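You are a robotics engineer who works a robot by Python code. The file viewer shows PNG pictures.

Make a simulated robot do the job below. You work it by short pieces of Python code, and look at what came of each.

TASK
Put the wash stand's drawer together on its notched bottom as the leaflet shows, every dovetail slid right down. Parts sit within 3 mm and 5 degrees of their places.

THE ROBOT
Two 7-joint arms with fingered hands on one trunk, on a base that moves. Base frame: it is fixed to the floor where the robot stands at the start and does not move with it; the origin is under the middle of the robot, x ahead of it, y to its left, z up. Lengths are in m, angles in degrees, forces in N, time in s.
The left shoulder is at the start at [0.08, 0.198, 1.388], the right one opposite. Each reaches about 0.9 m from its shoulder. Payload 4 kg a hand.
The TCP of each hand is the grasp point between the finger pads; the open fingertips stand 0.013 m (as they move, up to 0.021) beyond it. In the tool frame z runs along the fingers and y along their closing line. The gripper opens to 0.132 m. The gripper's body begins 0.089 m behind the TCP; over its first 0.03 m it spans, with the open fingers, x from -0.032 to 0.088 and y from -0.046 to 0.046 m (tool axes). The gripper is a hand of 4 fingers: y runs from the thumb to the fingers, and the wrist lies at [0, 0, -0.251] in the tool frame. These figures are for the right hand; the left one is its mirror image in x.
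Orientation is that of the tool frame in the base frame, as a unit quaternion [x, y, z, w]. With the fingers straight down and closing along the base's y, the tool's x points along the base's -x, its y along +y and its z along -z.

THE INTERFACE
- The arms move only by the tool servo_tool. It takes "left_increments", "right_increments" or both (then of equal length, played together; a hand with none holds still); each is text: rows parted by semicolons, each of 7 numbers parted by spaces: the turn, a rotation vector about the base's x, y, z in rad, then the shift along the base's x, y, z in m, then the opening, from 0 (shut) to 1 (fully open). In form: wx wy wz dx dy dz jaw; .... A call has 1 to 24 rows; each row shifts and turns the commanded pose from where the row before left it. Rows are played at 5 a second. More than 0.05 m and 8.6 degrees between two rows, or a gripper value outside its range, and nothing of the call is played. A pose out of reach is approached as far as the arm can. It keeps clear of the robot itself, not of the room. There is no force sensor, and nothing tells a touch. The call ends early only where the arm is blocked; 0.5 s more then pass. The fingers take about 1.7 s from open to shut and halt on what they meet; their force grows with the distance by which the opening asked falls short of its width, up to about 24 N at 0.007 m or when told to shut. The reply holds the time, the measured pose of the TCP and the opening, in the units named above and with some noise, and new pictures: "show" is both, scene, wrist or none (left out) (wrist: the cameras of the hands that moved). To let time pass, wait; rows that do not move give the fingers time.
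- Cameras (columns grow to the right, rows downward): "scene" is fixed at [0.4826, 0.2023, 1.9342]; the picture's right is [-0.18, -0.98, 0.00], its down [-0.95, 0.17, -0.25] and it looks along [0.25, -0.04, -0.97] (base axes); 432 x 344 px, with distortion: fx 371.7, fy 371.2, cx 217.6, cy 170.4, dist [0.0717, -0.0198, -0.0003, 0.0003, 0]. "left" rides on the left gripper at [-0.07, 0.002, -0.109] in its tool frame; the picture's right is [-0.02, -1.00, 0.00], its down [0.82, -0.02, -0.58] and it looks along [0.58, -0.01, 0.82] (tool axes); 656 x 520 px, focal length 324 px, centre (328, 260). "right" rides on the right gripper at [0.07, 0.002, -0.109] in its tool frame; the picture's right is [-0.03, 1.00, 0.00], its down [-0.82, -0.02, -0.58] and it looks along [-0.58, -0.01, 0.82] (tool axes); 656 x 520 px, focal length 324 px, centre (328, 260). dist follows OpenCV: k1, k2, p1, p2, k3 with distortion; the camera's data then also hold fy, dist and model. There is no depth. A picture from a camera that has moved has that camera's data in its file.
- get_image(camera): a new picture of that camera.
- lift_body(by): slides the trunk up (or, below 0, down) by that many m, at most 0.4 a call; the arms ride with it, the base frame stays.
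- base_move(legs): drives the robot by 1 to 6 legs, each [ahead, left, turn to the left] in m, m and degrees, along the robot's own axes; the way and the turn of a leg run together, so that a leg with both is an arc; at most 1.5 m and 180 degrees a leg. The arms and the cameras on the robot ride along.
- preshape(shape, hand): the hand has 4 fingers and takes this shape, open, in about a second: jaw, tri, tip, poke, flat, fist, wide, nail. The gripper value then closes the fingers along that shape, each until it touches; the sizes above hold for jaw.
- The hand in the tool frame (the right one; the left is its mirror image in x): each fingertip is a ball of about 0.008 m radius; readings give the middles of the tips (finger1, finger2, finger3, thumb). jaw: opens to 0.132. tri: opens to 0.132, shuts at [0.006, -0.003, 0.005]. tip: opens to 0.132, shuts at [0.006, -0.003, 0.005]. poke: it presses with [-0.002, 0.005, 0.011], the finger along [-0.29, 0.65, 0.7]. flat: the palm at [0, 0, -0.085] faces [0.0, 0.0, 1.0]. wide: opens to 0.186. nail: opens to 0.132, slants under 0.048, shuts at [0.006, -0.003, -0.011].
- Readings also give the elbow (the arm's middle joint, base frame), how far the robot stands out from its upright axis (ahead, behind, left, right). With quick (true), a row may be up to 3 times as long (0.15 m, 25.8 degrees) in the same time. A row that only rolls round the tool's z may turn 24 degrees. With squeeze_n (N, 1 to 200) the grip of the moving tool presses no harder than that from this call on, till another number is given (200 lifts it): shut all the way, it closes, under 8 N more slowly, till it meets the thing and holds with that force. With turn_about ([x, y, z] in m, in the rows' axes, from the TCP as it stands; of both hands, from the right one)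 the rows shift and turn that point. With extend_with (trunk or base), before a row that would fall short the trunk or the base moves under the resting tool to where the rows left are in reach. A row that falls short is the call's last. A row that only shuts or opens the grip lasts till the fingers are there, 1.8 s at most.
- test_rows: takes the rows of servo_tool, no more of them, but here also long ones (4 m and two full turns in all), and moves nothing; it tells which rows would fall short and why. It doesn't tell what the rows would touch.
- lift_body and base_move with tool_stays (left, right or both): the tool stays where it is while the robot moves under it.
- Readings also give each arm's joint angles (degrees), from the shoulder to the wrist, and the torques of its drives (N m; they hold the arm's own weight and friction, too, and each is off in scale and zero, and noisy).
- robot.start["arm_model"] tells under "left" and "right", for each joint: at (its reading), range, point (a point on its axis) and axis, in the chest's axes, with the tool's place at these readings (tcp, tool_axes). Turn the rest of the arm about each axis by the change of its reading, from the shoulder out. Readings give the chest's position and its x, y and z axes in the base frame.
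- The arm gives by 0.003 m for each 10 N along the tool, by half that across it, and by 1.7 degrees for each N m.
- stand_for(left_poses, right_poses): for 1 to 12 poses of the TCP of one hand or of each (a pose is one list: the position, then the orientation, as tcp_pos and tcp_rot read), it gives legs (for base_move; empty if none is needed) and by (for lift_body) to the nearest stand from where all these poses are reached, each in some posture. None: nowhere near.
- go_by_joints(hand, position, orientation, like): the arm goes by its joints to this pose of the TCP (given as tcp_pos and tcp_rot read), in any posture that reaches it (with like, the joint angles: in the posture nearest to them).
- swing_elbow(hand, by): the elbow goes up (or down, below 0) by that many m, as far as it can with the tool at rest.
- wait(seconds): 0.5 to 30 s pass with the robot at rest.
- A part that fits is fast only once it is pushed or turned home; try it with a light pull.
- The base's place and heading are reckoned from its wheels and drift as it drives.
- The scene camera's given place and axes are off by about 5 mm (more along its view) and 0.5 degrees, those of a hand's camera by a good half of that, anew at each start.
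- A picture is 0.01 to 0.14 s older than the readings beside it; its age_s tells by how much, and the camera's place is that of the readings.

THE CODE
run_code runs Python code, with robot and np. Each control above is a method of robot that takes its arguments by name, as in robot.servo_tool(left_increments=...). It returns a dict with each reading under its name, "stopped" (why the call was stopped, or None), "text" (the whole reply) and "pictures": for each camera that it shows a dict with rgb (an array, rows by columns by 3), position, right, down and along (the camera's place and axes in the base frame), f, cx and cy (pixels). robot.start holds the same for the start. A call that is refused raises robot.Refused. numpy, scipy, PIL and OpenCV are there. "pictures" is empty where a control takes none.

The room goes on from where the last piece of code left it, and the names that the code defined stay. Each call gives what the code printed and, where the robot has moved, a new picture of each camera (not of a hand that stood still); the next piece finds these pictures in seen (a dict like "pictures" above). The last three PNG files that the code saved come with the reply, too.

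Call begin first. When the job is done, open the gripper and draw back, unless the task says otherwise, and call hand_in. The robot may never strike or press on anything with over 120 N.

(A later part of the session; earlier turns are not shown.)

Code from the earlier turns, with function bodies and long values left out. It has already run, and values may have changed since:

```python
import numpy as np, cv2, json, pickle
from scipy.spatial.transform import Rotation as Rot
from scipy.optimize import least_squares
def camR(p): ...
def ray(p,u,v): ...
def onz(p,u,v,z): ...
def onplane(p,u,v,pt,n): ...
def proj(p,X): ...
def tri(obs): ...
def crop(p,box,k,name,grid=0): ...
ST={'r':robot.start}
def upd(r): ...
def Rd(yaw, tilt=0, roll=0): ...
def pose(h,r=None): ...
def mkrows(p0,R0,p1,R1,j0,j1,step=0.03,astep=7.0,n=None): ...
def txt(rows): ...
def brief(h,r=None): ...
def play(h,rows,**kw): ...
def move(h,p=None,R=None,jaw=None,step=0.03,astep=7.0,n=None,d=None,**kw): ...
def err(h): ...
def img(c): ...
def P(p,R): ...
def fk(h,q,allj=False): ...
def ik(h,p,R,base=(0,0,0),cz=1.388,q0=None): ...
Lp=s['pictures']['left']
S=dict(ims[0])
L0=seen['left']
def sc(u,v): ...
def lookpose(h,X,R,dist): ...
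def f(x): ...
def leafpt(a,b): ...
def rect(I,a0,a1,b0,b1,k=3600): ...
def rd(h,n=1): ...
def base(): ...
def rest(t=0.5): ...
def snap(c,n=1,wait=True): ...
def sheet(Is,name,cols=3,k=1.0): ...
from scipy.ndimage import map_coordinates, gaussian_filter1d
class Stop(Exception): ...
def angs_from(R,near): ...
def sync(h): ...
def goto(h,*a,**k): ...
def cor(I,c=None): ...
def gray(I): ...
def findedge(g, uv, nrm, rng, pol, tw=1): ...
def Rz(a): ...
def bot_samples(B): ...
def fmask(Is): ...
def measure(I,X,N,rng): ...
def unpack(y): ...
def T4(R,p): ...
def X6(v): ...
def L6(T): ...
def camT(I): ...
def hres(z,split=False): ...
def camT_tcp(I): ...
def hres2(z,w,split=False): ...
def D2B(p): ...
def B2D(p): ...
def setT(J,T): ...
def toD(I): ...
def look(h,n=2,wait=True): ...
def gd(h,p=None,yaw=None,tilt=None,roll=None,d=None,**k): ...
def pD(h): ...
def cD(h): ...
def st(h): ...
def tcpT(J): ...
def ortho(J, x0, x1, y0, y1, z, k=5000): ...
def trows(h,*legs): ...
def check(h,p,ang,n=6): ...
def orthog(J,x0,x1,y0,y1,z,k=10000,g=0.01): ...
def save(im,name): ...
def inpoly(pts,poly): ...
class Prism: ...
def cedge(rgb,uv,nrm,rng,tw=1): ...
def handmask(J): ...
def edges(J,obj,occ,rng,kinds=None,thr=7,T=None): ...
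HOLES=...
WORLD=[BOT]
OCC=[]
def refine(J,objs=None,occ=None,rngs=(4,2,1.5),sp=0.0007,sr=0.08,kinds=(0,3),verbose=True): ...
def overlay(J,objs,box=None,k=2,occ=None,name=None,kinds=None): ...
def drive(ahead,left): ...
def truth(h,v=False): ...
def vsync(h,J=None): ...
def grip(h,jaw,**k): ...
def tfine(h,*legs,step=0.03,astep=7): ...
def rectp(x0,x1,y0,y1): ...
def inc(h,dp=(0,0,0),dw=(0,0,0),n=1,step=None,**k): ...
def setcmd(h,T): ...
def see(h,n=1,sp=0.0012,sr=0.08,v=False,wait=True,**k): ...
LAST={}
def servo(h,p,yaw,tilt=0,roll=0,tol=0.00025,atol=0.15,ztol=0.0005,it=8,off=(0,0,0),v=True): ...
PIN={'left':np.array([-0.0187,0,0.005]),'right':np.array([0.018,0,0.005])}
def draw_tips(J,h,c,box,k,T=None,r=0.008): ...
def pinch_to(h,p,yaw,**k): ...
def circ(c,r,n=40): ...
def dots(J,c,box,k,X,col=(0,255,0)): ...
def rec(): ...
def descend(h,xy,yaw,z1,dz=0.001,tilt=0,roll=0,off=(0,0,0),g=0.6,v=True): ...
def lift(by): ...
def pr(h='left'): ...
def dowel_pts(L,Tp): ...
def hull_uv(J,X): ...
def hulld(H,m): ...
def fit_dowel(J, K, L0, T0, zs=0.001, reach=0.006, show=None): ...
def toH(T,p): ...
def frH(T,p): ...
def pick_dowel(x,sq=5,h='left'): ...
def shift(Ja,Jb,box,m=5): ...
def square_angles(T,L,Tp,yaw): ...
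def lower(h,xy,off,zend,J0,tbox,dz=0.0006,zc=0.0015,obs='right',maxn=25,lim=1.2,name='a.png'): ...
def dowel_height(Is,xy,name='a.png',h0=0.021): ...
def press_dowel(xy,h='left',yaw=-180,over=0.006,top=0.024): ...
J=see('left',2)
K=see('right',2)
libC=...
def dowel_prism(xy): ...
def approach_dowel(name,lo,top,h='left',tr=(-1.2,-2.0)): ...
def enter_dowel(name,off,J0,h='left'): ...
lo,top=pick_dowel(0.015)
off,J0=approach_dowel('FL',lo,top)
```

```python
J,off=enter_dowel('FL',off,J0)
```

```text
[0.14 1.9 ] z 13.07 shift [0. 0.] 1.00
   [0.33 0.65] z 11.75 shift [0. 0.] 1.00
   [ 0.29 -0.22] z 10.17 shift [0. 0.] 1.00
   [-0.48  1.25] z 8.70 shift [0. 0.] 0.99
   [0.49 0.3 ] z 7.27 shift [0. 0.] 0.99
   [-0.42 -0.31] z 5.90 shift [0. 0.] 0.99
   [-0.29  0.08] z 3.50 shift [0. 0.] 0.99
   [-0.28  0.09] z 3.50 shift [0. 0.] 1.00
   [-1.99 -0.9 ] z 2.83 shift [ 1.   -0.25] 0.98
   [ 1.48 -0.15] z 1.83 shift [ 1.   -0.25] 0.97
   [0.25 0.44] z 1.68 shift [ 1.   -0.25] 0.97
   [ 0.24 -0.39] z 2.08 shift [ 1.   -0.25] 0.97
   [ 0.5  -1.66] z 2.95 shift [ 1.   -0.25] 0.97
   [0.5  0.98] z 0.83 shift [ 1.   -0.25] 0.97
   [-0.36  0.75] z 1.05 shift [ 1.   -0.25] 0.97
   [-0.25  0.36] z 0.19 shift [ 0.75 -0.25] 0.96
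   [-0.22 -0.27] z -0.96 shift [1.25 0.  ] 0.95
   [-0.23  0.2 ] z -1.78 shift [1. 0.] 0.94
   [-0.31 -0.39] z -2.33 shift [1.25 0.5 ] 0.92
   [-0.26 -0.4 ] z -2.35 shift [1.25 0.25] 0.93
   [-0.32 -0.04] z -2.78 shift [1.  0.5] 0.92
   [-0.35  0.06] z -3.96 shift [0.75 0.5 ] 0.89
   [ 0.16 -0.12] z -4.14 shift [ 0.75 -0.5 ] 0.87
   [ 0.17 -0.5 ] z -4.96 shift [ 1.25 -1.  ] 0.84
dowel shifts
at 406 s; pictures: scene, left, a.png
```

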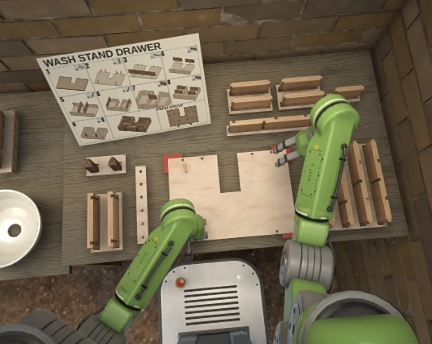

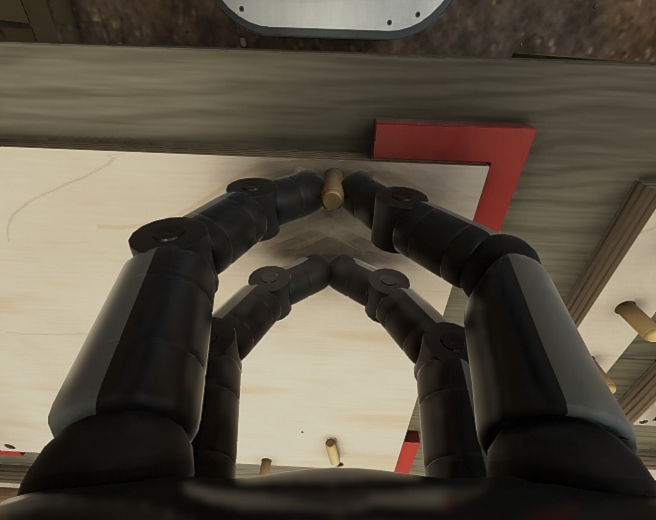

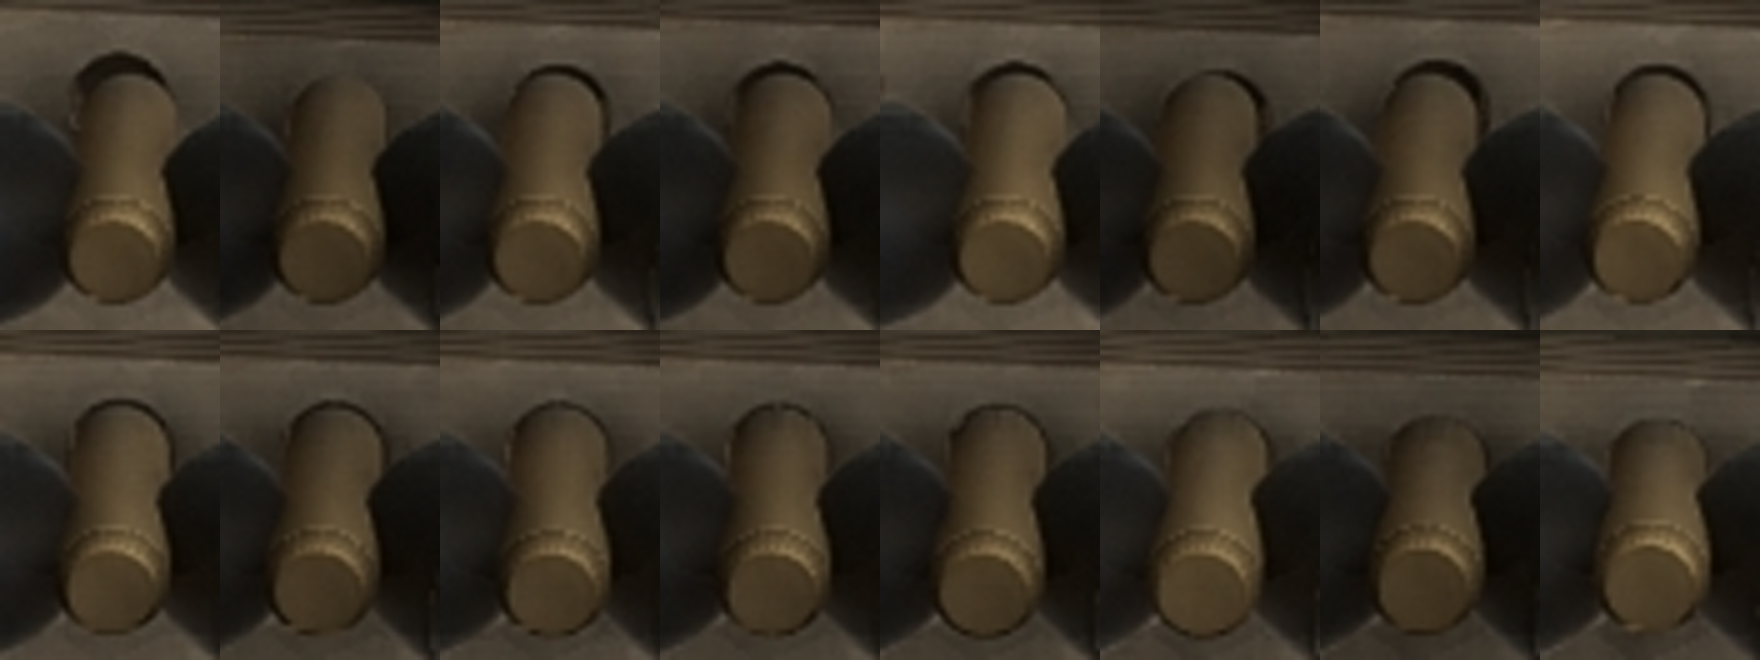

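```python
libD=r'''
def visible(J,obj,occ,kinds=None,T=None):
    X,Tg=obj.pts(T); C=np.array(J['position']); dep=(X-C)@J['along']
    idx=np.where((dep>0.03)&(dep<0.6)&(np.isin(obj.K,kinds) if kinds is not None else True))[0]
    E=(idx[:0],np.zeros((0,2)),np.zeros((0,2)))
    if len(idx)==0: return E
    uv=proj(J,X[idx]); ok=(uv[:,0]>6)&(uv[:,0]<649)&(uv[:,1]>6)&(uv[:,1]<513); idx=idx[ok]; uv=uv[ok]
    ok=~handmask(J)[uv[:,1].astype(int),uv[:,0].astype(int)]; idx=idx[ok]; uv=uv[ok]
    for o in occ:
        if len(idx)==0: break
        ok=~o.hits(X[idx],C); idx=idx[ok]; uv=uv[ok]
    if len(idx)==0: return E
    t=proj(J,X[idx]+Tg[idx]*1e-3)-uv; ln=np.linalg.norm(t,axis=1); t/=ln[:,None]+1e-12; n=np.stack([-t[:,1],t[:,0]],1); ok=ln>0.25
    return idx[ok],uv[ok],n[ok]
def profiles(J,uv,n,rng):
    if 'rgbf' not in J: J['rgbf']=J['rgb'].astype(np.float32)
    s=np.arange(-rng-2,rng+2.01,0.25); tg=np.stack([-n[:,1],n[:,0]],1); pr=0
    for t in (-1,0,1):
        pts=(uv[:,None,:]+s[None,:,None]*n[:,None,:]+t*tg[:,None,:]).astype(np.float32)
        pr=pr+cv2.remap(J['rgbf'],pts[...,0],pts[...,1],cv2.INTER_LINEAR,borderMode=cv2.BORDER_REPLICATE)/3
    return s,np.sqrt((gaussian_filter1d(pr,2.5,axis=1,order=1)**2).mean(2))*4
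def coarse(items,R=(0.003,0.003,0.002),h=0.0004,pen=0.0):
    # items: (J,X,uv,n); finds the shift of the points X that lands on the strongest edges
    g=np.stack(np.meshgrid(*[np.arange(-np.floor(r/h),np.floor(r/h)+1)*h for r in R],indexing='ij'),-1).reshape(-1,3); sc=np.zeros(len(g)); N=0
    for J,X,uv,n in items:
        if len(X)==0: continue
        A=np.stack([np.sum((proj(J,X+e*1e-4)-uv)*n,1)/1e-4 for e in np.eye(3)],1); rng=min(25,np.ceil(np.abs(A)@np.array(R)).max()+1)
        s,d=profiles(J,uv,n,rng); d=d/(d.max(1,keepdims=True)+6)
        i=np.clip(np.round((g@A.T-s[0])*4).astype(int),0,len(s)-1); sc+=d[np.arange(len(X))[None,:],i].sum(1); N+=len(X)
    sc=sc/max(N,1)-pen*np.sum((g/np.array(R))**2,1)
    return g[sc.argmax()],sc.max()
BIAS={'left':np.array([0,-0.0013,0.]),'right':np.array([0,-0.001,0.])}
def refine(J,objs=None,occ=None,rngs=(2,1.5,1.25),sp=0.001,sr=0.08,kinds=(0,3),verbose=True,R=0.0028):
    objs=WORLD if objs is None else objs; occ=(WORLD+OCC) if occ is None else occ
    h=J['cam']; T0=J['prior'].copy(); T0[:3,3]+=BIAS[h]; piv=(T0@[0,0,0.15,1])[:3]; v=np.zeros(6)
    def TT(v): 
        R=Rot.from_rotvec(v[3:]).as_matrix(); return T4(R,piv-R@piv+v[:3])@T0
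    K=dict(f=J['f'],cx=J['cx'],cy=J['cy']); setT(J,T0)
    V=[(o,)+visible(J,o,occ,kinds) for o in objs]
    X0=np.vstack([o.pts()[0][i] for o,i,uv,n in V]); N0=np.vstack([e[3] for e in V])
    if len(X0)<8: print('refine: too few edges'); J['fit']=(0,9); J['dv']=v; return J
    g,_=coarse([(J,X0,proj(J,X0),N0)],(R,R,R*0.8),R/7,pen=0.04); v[:3]=-g
    for rng in rngs:
        setT(J,TT(v)); uv=proj(J,X0); off,sg=cedge(J['rgbf'],uv,N0,rng); ok=sg>6
        X=X0[ok]; m=(uv+off[:,None]*N0)[ok]; n=N0[ok]
        def f(v):
            r=np.sum((proj(setT(K,TT(v)),X)-m)*n,1); c=max(0.25,rng/5)
            r=np.sign(r)*np.sqrt(np.log1p((r/c)**2))*c/0.5
            return np.r_[r,v[:3]/sp,np.degrees(v[3:])/sr]
        v=least_squares(f,v,x_scale=1e-3).x
    setT(J,TT(v)); r=np.sum((proj(J,X)-m)*n,1); J['dv']=v; J['fit']=(len(r),len(X0),round(float(np.median(np.abs(r))),2))
    if len(r)>40: BIAS[h]=BIAS[h]+v[:3]*(0.15 if R<0.004 else 0.8)
    if verbose: print('  refine',h,J['fit'],'shift',np.round(v[:3]*1000,2),np.round(np.degrees(v[3:]),2),'bias',np.round(BIAS[h]*1000,1))
    return J
'''
exec(libD)
grip('left',0.2); rest(); inc('left',[0,0,0.022],step=0.008)
J=see('left',2,v=True); print(dowel_height([J],HOLES['FL'],name='b.png',h0=0.024))
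press_dowel(np.array(HOLES['FL']),top=0.020,over=0.008)
J=see('left',2,v=True); print(dowel_height([J],HOLES['FL'],h0=0.020))
```

```text
refine left (127, 135, 0.08) shift [-0.45  0.34 -0.78] [-0.06 -0.09 -0.08] bias [-0.1 -1.2 -0.1]
[ 0.05  0.25 19.82]
  cmd 37.0 [-0.2  0.8 36.3] [[-18.5, 5.7, 5.2], [-20.2, -4.2, 5.0]] [3.99, 8.17, 6.66]
  cmd 34.0 [-0.3  0.7 34. ] [[-18.5, 5.7, 5.2], [-20.2, -4.2, 5.0]] [3.34, 7.61, 6.26]
  cmd 31.0 [ 0.2  0.6 32.4] [[-18.5, 6.9, 6.0], [-19.0, -5.1, 4.0]] [2.31, 6.16, 4.96]
  cmd 28.0 [ 0.2  1.1 31.3] [[-18.5, 6.9, 6.0], [-18.6, -4.0, 5.0]] [1.85, 5.14, 4.14]
  cmd 25.0 [-0.2  0.7 27.8] [[-18.5, 6.9, 6.0], [-18.6, -4.0, 5.0]] [1.75, 5.44, 4.83]
  cmd 22.0 [ 0.6  0.6 26.5] [[-18.5, 6.9, 6.0], [-17.9, -4.6, 5.1]] [1.24, 3.81, 3.17]
  cmd 19.8 [ 1.   0.8 25.8] [[-18.5, 6.9, 6.0], [-18.2, -2.6, 3.6]] [0.21, 2.63, 2.05]
  refine left (134, 142, 0.07) shift [-0.29 -0.12  0.51] [-0.04 -0.05 -0.2 ] bias [-0.6 -1.  -0.7]
[ 0.26  0.21 16.87]
at 430 s; pictures: scene, left, b.png, a.png
```

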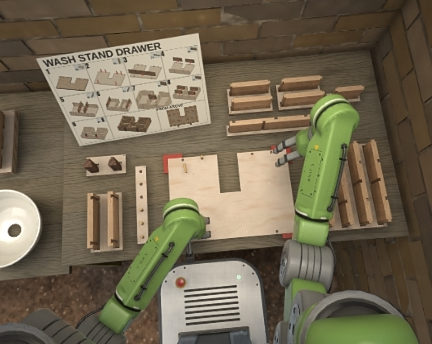

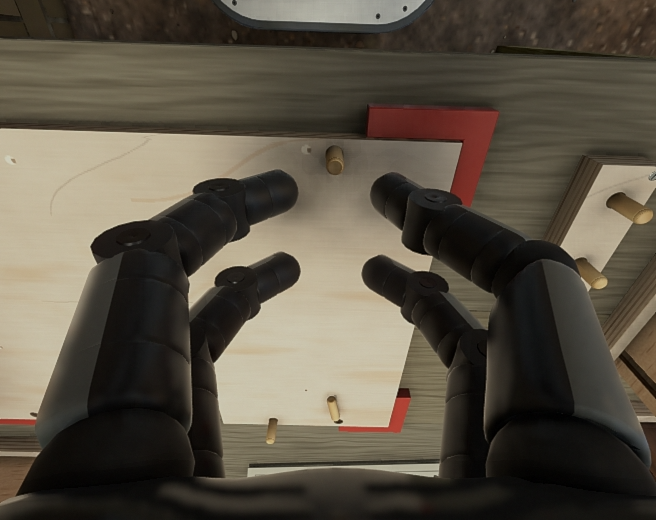

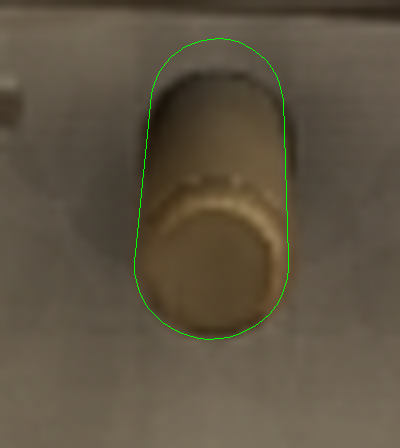

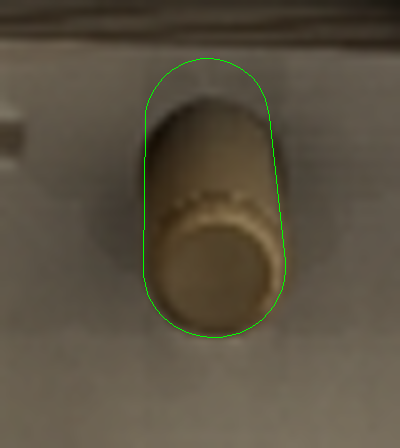

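```python
OCC.append(dowel_prism(HOLES['FL']))
def baseD(): return B2D(list(ST['r']['robot x, y, heading'][:2])+[0])[:2]
def stand(x,y):
    b=baseD(); drive(float(x-b[0]),float(y-b[1]))
vsync('right'); gd('right',[0.06,-0.12,0.16],0,0,0)
vsync('left'); inc('left',[0,0,0.025])
lo,top=pick_dowel(-0.025)
pinch_to('left',[-0.02,0.2,0.09],-180)
stand(-0.40,-0.08); st('left'); st('right')
vsync('left',see('left',v=True,R=0.006,sp=0.003,sr=0.2))
off,J0=approach_dowel('FR',lo,top)
```

```text
servo 0 [-0.43 -0.87 -1.92] [0.01 0.04 0.03] (105, 105, 0.07)
  servo 2 [-0.21  0.09  0.19] [0.08 0.05 0.03] (104, 104, 0.07)
   [1.32 0.06] z 21.0
   [-0.48 -0.81] z 19.3
   [0.19 0.18] z 17.5
   [0.49 0.26] z 16.2
   [ 0.13 -0.76] z 15.6
   [0.77 0.22] z 16.0
   [-0.39  0.31] z 15.6
0.0001 [[-0.0184, 0.01, 0.0058], [0.0174, 0.0054, 0.005], [0.0182, -0.0078, 0.0052], [-0.0181, -0.0091, 0.0057]]
base at [-0.3958 -0.087 ] [0.2836, 0.0821, -5.4] None
left t=455.2 D=[ 1.6 14.7 94.4] ang=[-179.8    0.2    0.2] err=[0. 0. 0.] w=0.1 q=[-17.7, -32.8, 65.7, 75.0, 51.9, -137.6, -20.2] el=[-0.29  0.1   0.28]
right t=455.2 D=[  64.1 -305.3  156.9] ang=[0.4 0.1 0.1] err=[0. 0. 0.] w=132.0 q=[3.3, -23.4, 74.1, 63.7, 116.0, 152.4, 22.7] el=[-0.23 -0.29  0.32]
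  refine left (70, 72, 0.06) shift [0.05 1.11 0.83] [ 0.04  0.01 -0.12] bias [-0.9 -0.   0.1]
  refine left (112, 112, 0.12) shift [-1.42 -0.81 -1.01] [ 0.02  0.06 -0.08] bias [-1.1 -0.1 -0. ]
in hand [-0.0192  0.0002  0.0243] [-0.0206  0.0016 -0.0041] lean [-1.6 -0.7]
at 460 s; pictures: scene, right, left, g.png, b.png
```

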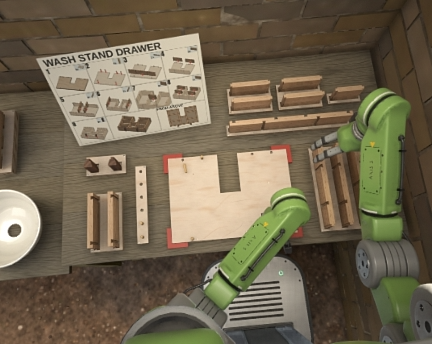

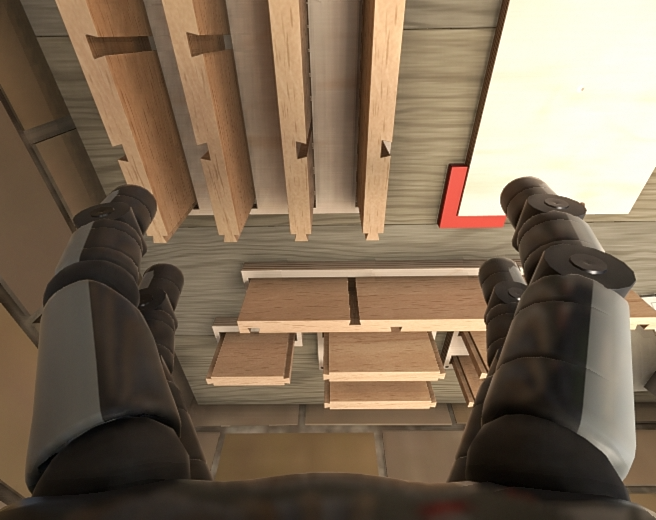

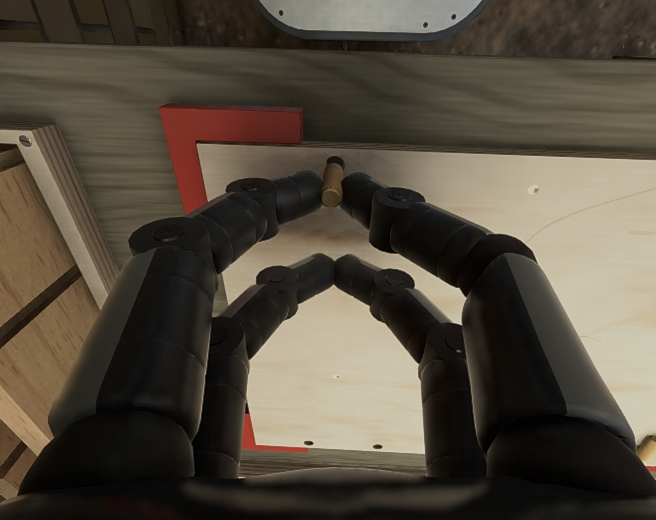

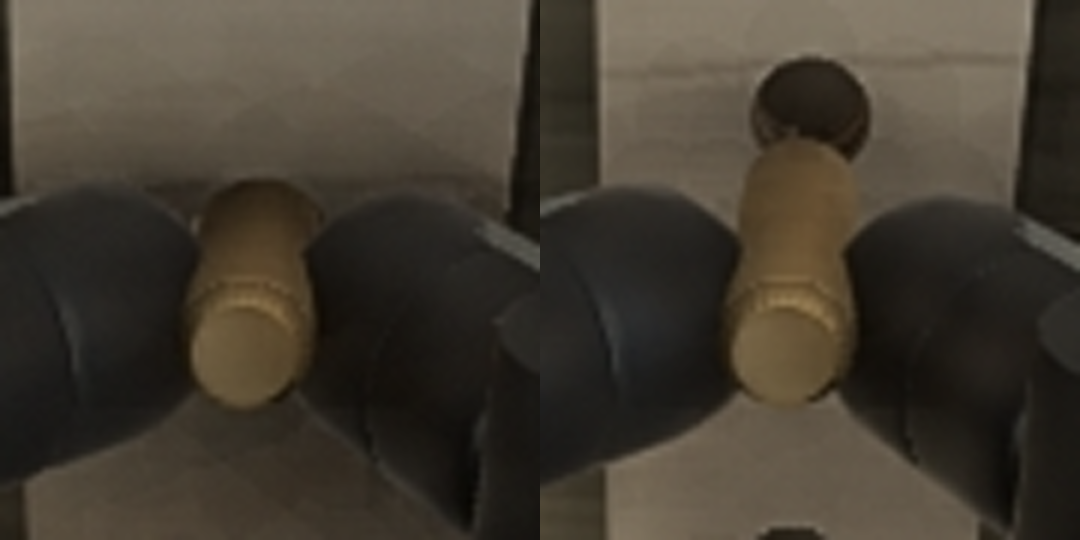

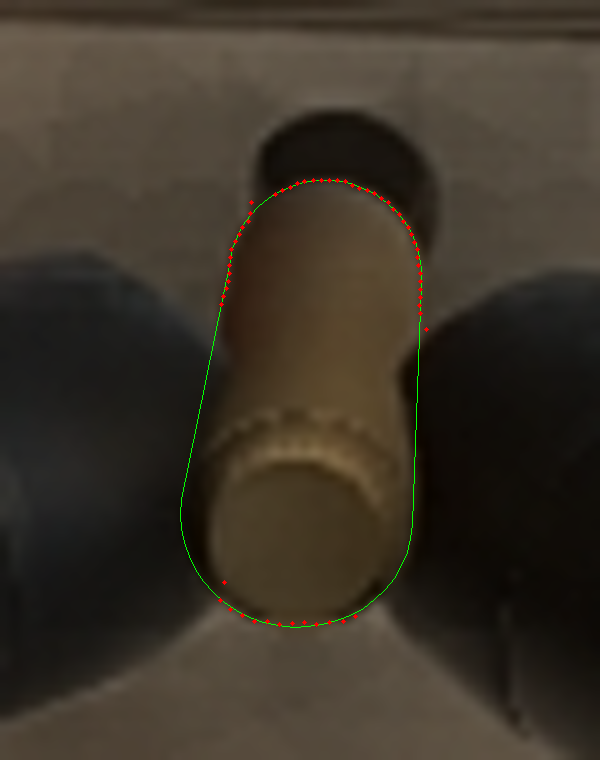

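```python
J,off=enter_dowel('FR',off,J0)
```

```text
[0.98 0.47] z 11.54 shift [0. 0.] 1.00
   [ 0.12 -0.62] z 10.36 shift [ 2. -1.] 0.96
   [ 0.11 -0.21] z 8.54 shift [ 1.5 -0.5] 0.95
   [-0.84  0.24] z 6.75 shift [ 1.25 -0.5 ] 0.95
   [0.35 0.36] z 5.60 shift [ 0.75 -0.75] 0.96
   [0.35 0.79] z 3.79 shift [ 1.   -0.75] 0.96
   [0.37 0.52] z 3.82 shift [-0.5  -0.25] 0.98
   [ 0.49 -0.4 ] z 3.74 shift [0. 0.] 0.99
   [-0.48  0.17] z 2.77 shift [-0.5  -0.25] 0.96
   [-0.44 -0.59] z 2.49 shift [ 0.   -0.25] 0.96
   [-0.43 -0.61] z 2.53 shift [-0.5 -0.5] 0.95
   [-0.45 -0.58] z 2.50 shift [ 0.   -0.25] 0.96
   [ 0.77 -0.55] z 2.39 shift [-0.5  -0.75] 0.94
   [0.81 0.91] z 2.47 shift [ 0.  -0.5] 0.94
   [-0.02  0.06] z 2.36 shift [-0.5  -0.75] 0.93
   [0.09 0.39] z 1.87 shift [-0.25 -0.75] 0.92
   [0.1  0.36] z 1.90 shift [ 0.   -0.75] 0.93
   [-0.74 -0.43] z 1.92 shift [-1.  5.] 0.37
dowel shifts
at 481 s; pictures: scene, left, a.png
```

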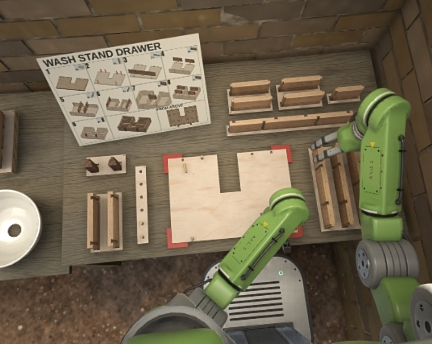

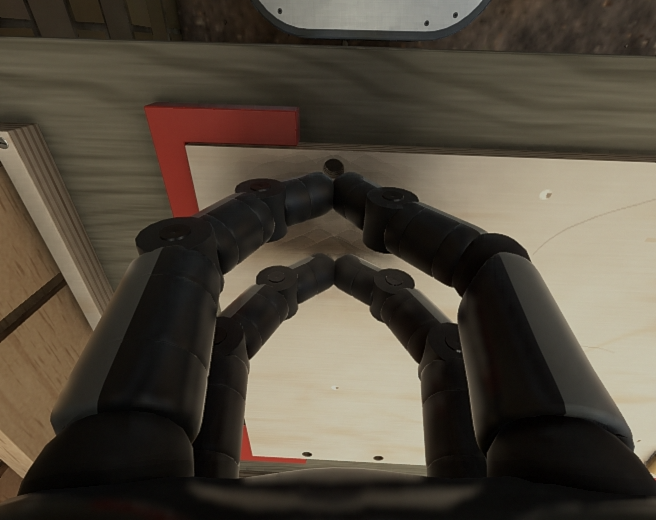

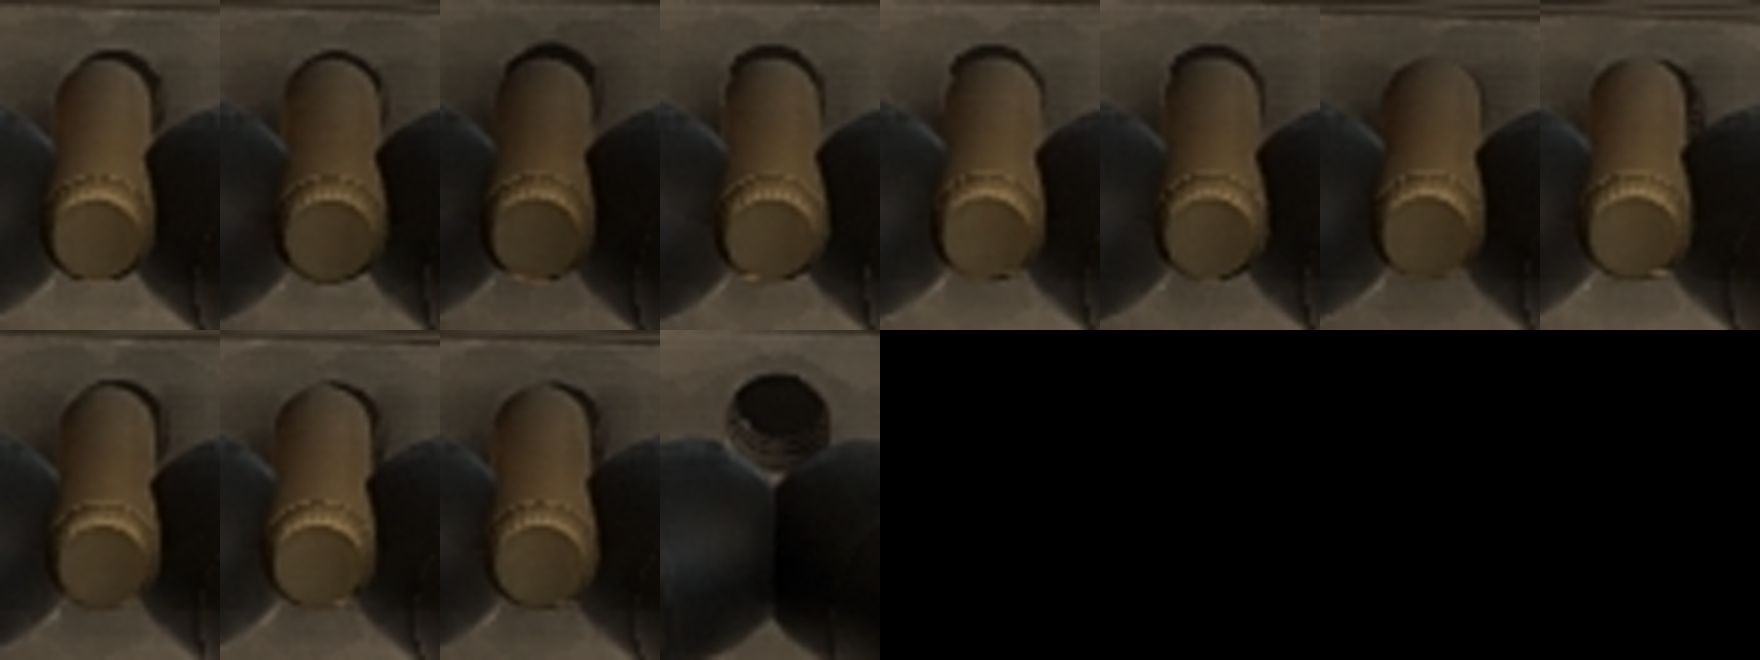

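```python
vsync('left'); inc('left',[0,0,0.07],step=0.02); grip('left',1.0)
gd('left',[-0.05,-0.08,0.12],-180,0,0); gd('left',[-0.05,-0.08,0.12],-90,0,0); gd('left',[-0.08,-0.08,0.12],-10,-10,0); st('left')
J=look('left',4); crop(J,(0,0,656,520),2.5,'a.png')
Sx=snap('scene',4); crop(Sx,(180,200,380,344),7,'b.png')
```

```text
left t=491.9 D=[-77.7 -79.3 120.9] ang=[-10.1  -9.7  -0.3] err=[2.3 0.7 0.9] w=131.3 q=[-43.6, -62.1, 91.8, 74.9, 34.7, -119.0, 162.6] el=[-0.34  0.14  0.33]
at 493 s; pictures: scene, left, a.png, b.png
```

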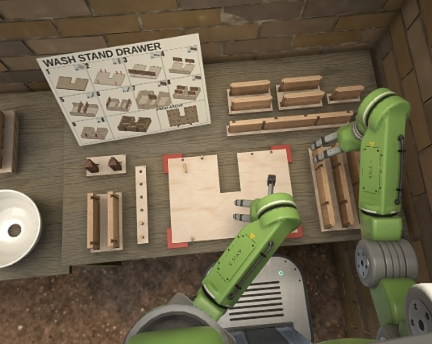

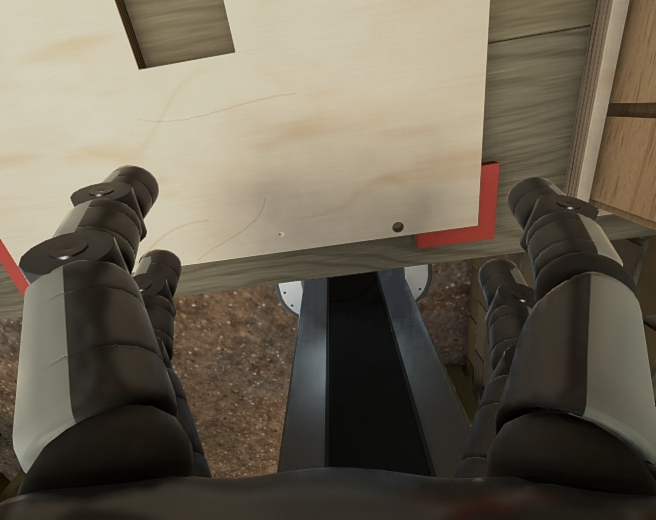

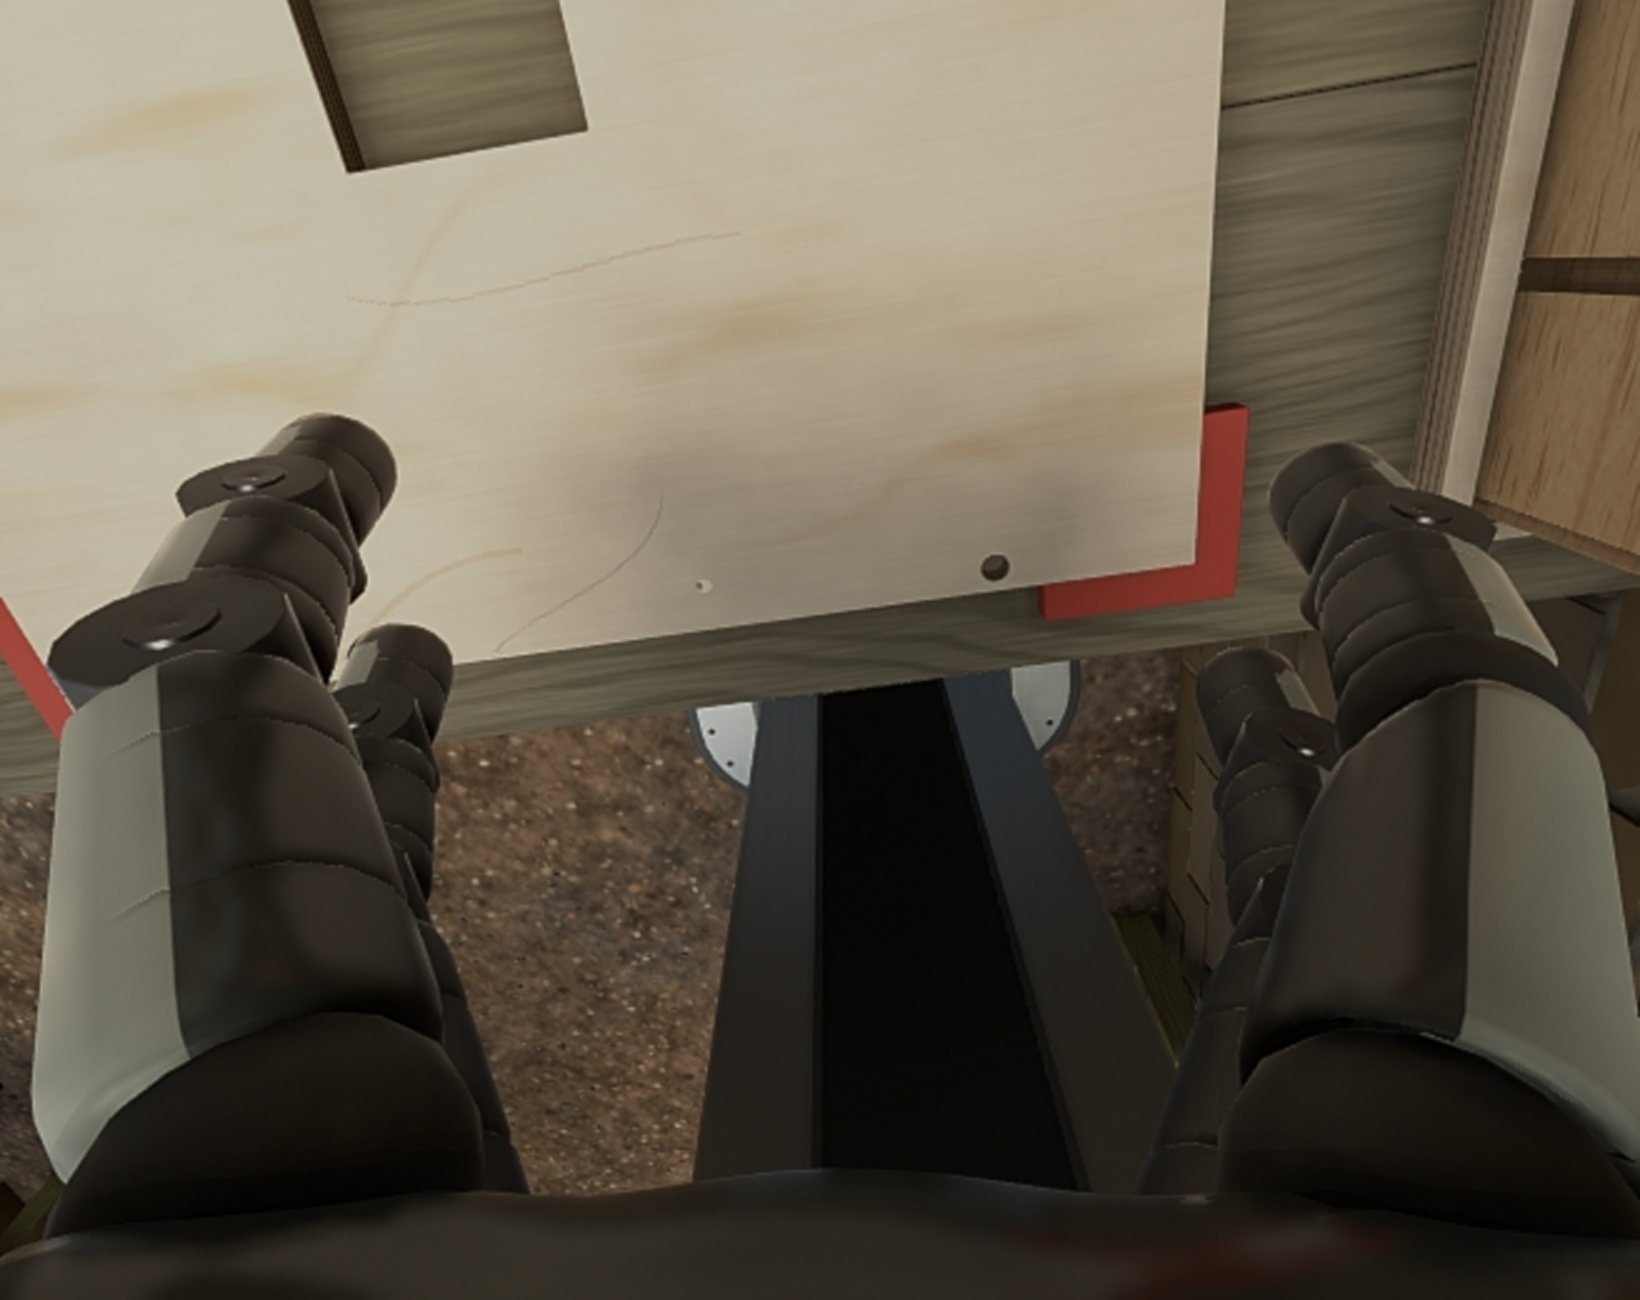

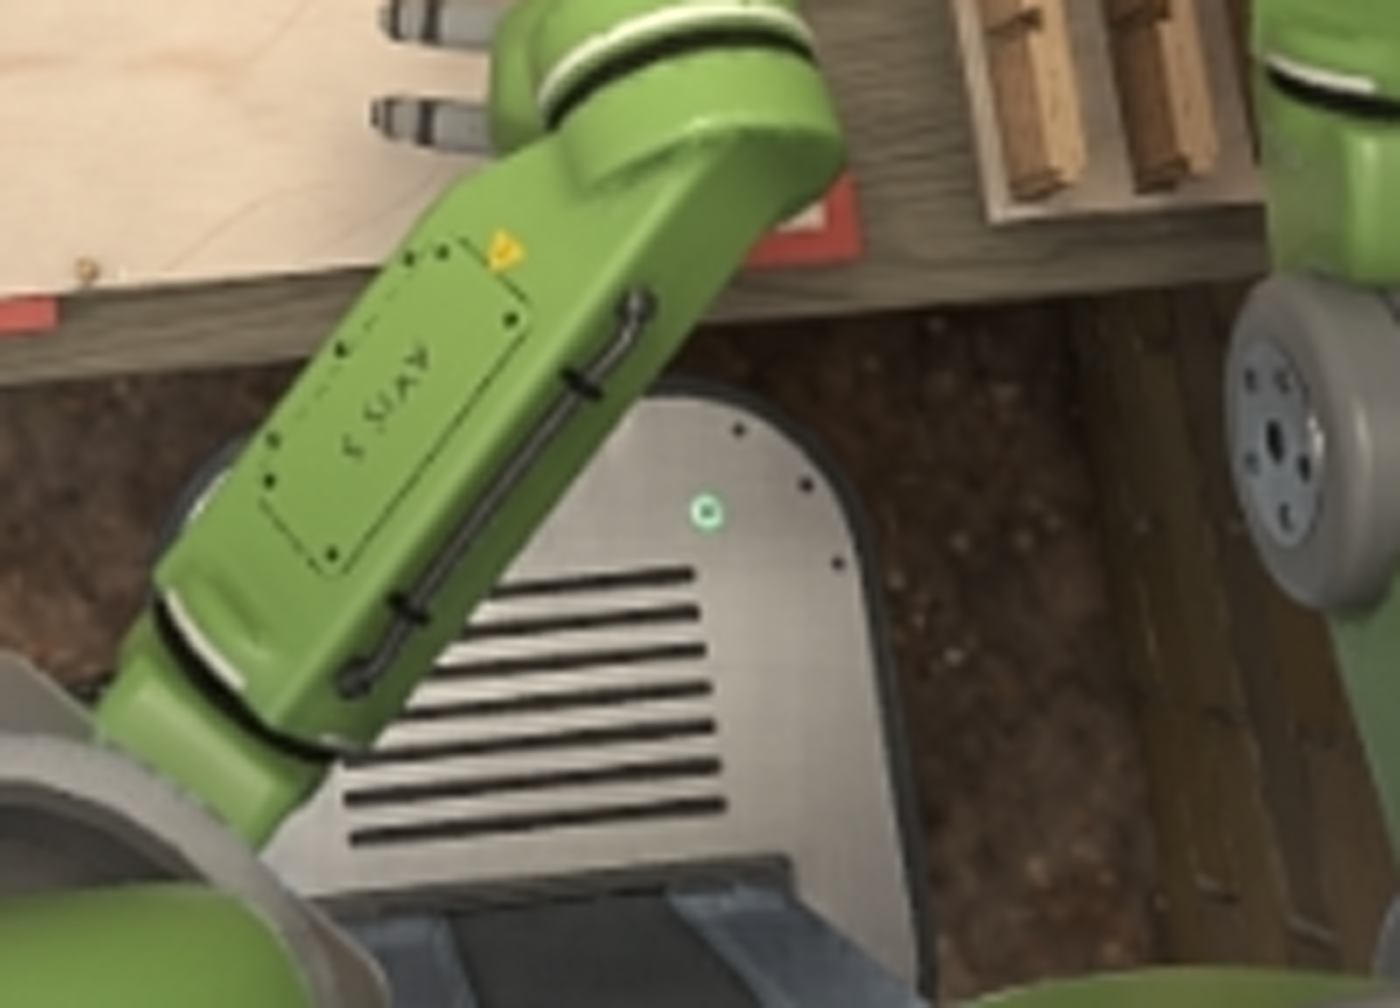

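```python
gd('left',[-0.02,-0.02,0.14],-90,0,0); gd('left',[0.05,0.22,0.15],-170,0,0); st('left')
Sx=snap('scene',6); crop(Sx,(0,0,432,344),4,'b.png')
```

```text
left t=499.3 D=[ 50.5 221.6 150.9] ang=[-170.1   -0.2    0. ] err=[0.5 1.6 0.9] w=131.3 q=[16.1, -23.0, 74.4, 61.7, 61.2, -149.2, -35.3] el=[-0.24  0.14  0.32]
at 500 s; pictures: scene, left, b.png
```

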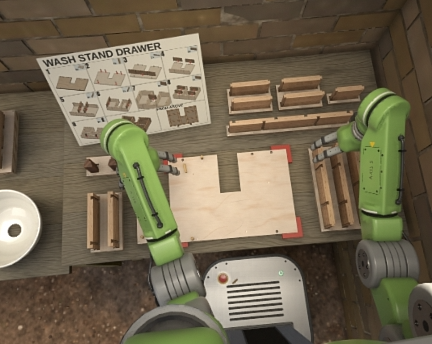

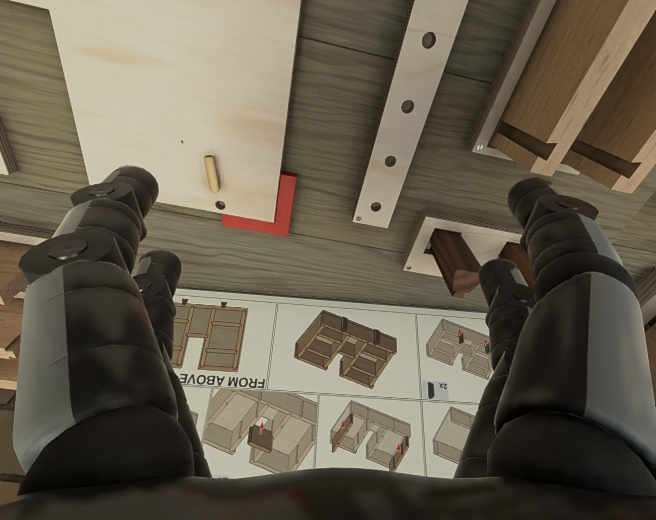

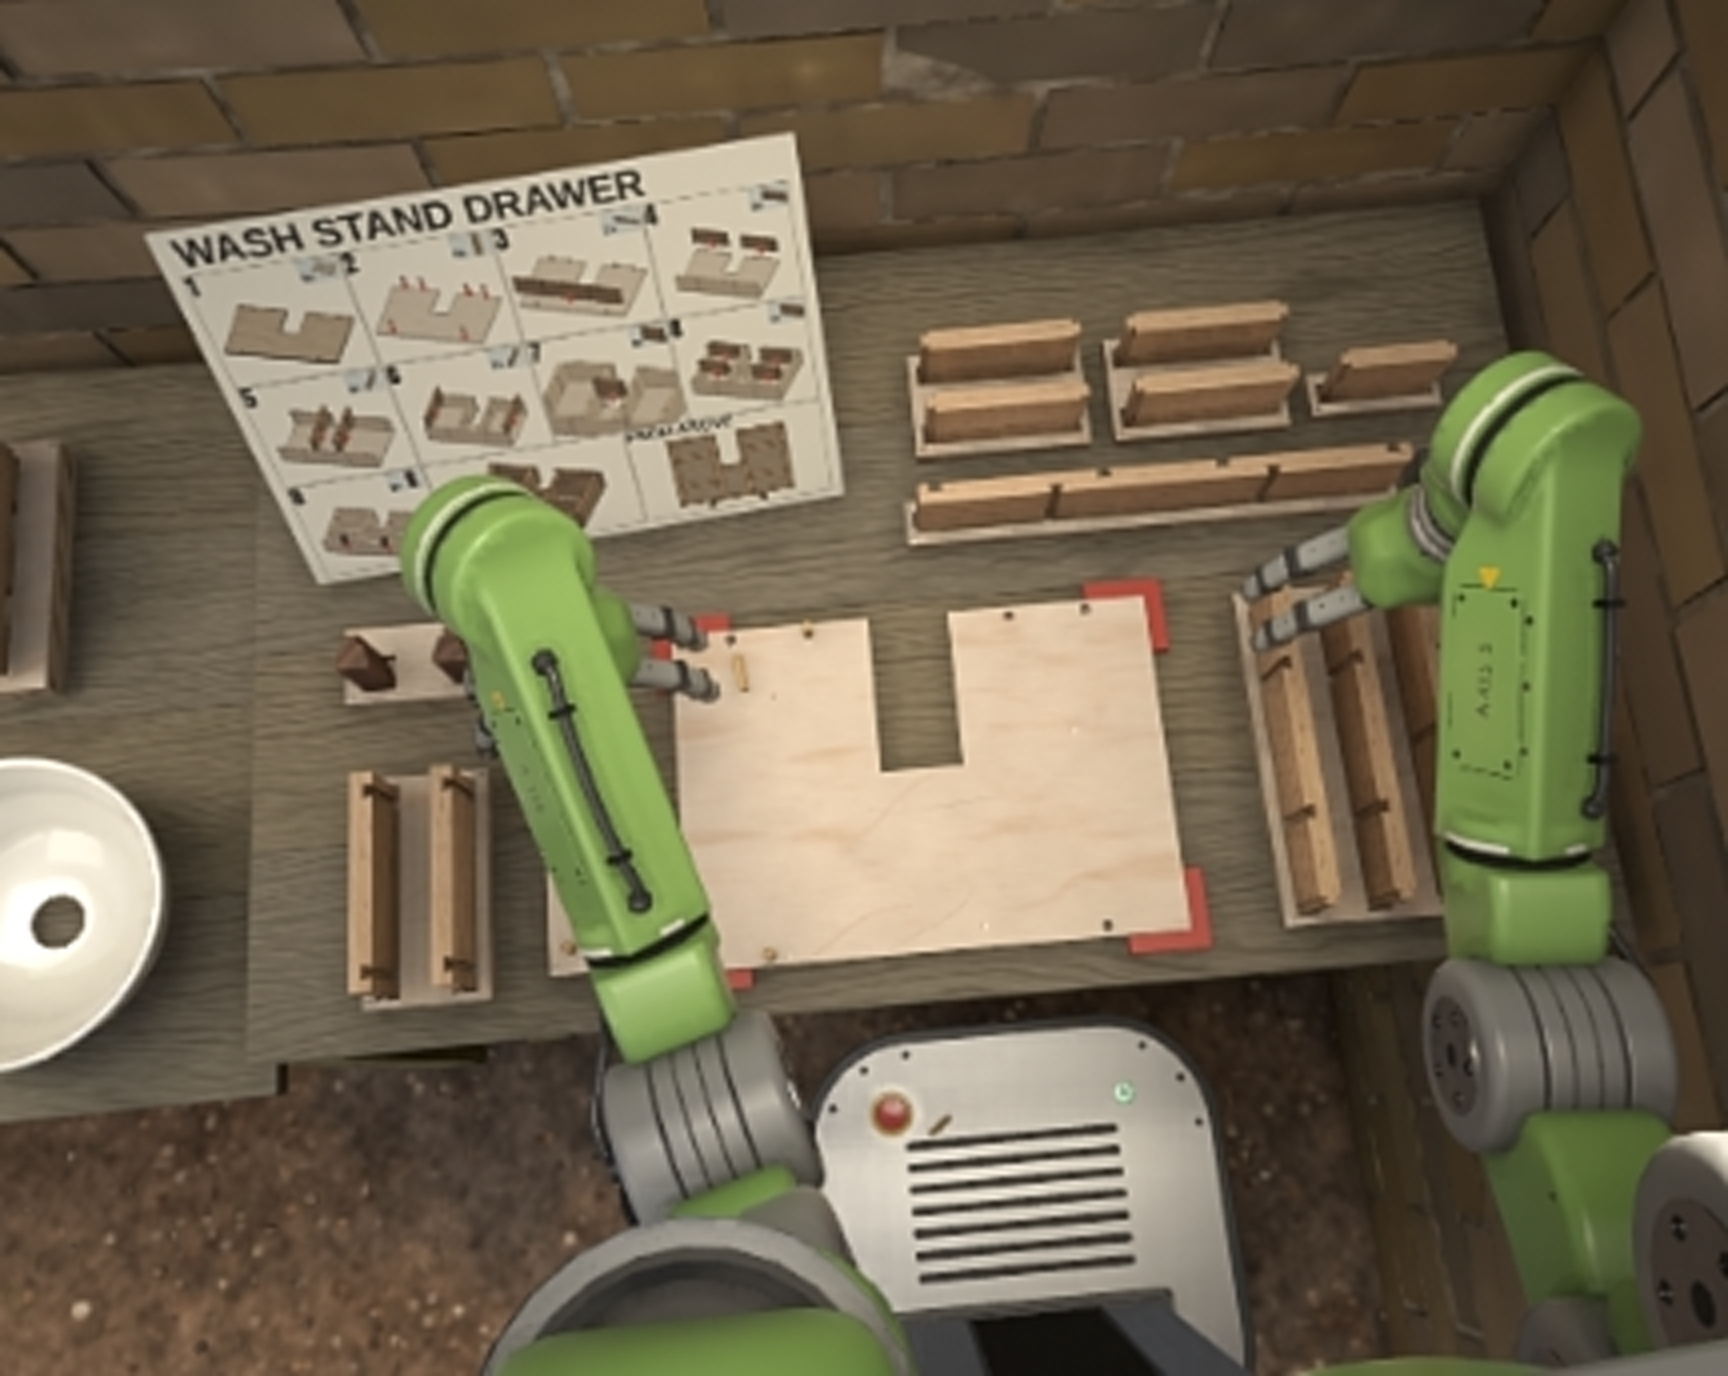

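```python
for a in [(345,288),(350,315),(315,420),(385,425),(0,340)]: print('behind',B2D(onz(Lp,*a,0.0)))
def toRobot(p):
    x,y,a=ST['r']['robot x, y, heading']; return Rz(-a)@(np.array(p)-[x,y,0])
for z in (0.25,0.3,0.35):
    print(z,toRobot(onz(Sx,940/4-.5,1125/4-.5,z)),toRobot(onz(Sx,891/4-.5,1113/4-.5,z)))
# height of the base's top: green light seen from the start pictures
print(tri([(S,1253/4-.5,1343/4-.5),(Lp,468.5,193),(L0,467,402)]))
print(tri([(Lp,381,190),(L0,376,400)]))
crop(Sx,(205,255,265,305),16,'a.png',10)
print(ST['r']['stands out'],ST['r']['trunk travel left (down, up)'])
```

```text
behind [-1.1238 -0.0572 -0.8308]
behind [-1.2898 -0.1079 -0.8308]
behind [-2.2665 -0.0376 -0.8308]
behind [-2.2702 -0.5082 -0.8308]
behind [-1.6957  1.6617 -0.8308]
0.25 [0.1257 0.0702 0.25  ] [0.1424 0.1218 0.25  ]
0.3 [0.1275 0.0722 0.3   ] [0.1437 0.1223 0.3   ]
0.35 [0.1293 0.0742 0.35  ] [0.145  0.1228 0.35  ]
(array([ 0.1431, -0.1334,  0.2478]), [0.0075, 0.0027, 0.0049])
(array([0.1357, 0.1222, 0.2302]), [0.002, 0.002])
[0.518, 0.275, 0.39, 0.304] [-0.787, 0.053]
at 500 s; pictures: a.png
```

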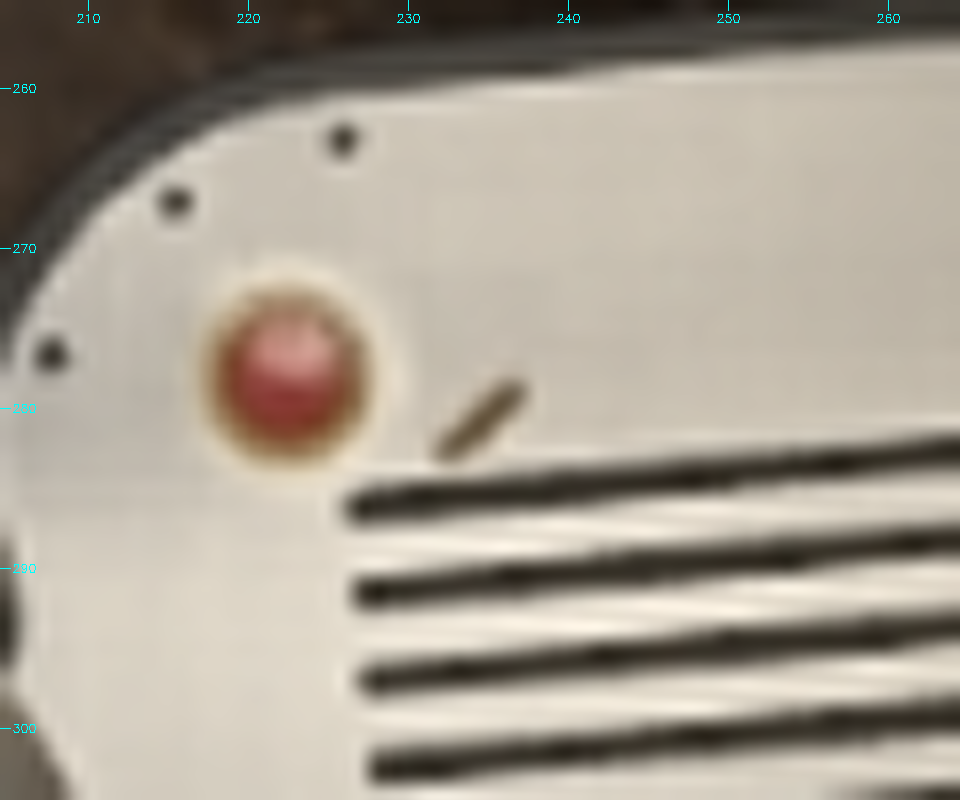

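```python
def basecrop():
    Sx=snap('scene',3); x,y,a=ST['r']['robot x, y, heading']; P0=Rz(a)@[0.125,0.07,0.22]+[x,y,0]; u=proj(Sx,P0)[0]
    return crop(Sx,(u[0]-25,u[1]-20,u[0]-25+50,u[1]-20+40),8,None)
cs=[basecrop()]
for d in (-0.02,-0.04,-0.05):
    drive(d,0); cs.append(basecrop())
save(np.hstack([c[:300,:390] for c in cs]),'a.png')
```

```text
base at [-0.4142 -0.0797] [0.266, 0.0912, -5.4] None
base at [-0.4595 -0.0847] [0.2204, 0.0908, -5.3] None
base at [-0.5061 -0.0862] [0.1739, 0.094, -5.4] None
at 508 s; pictures: scene, right, left, a.png
```

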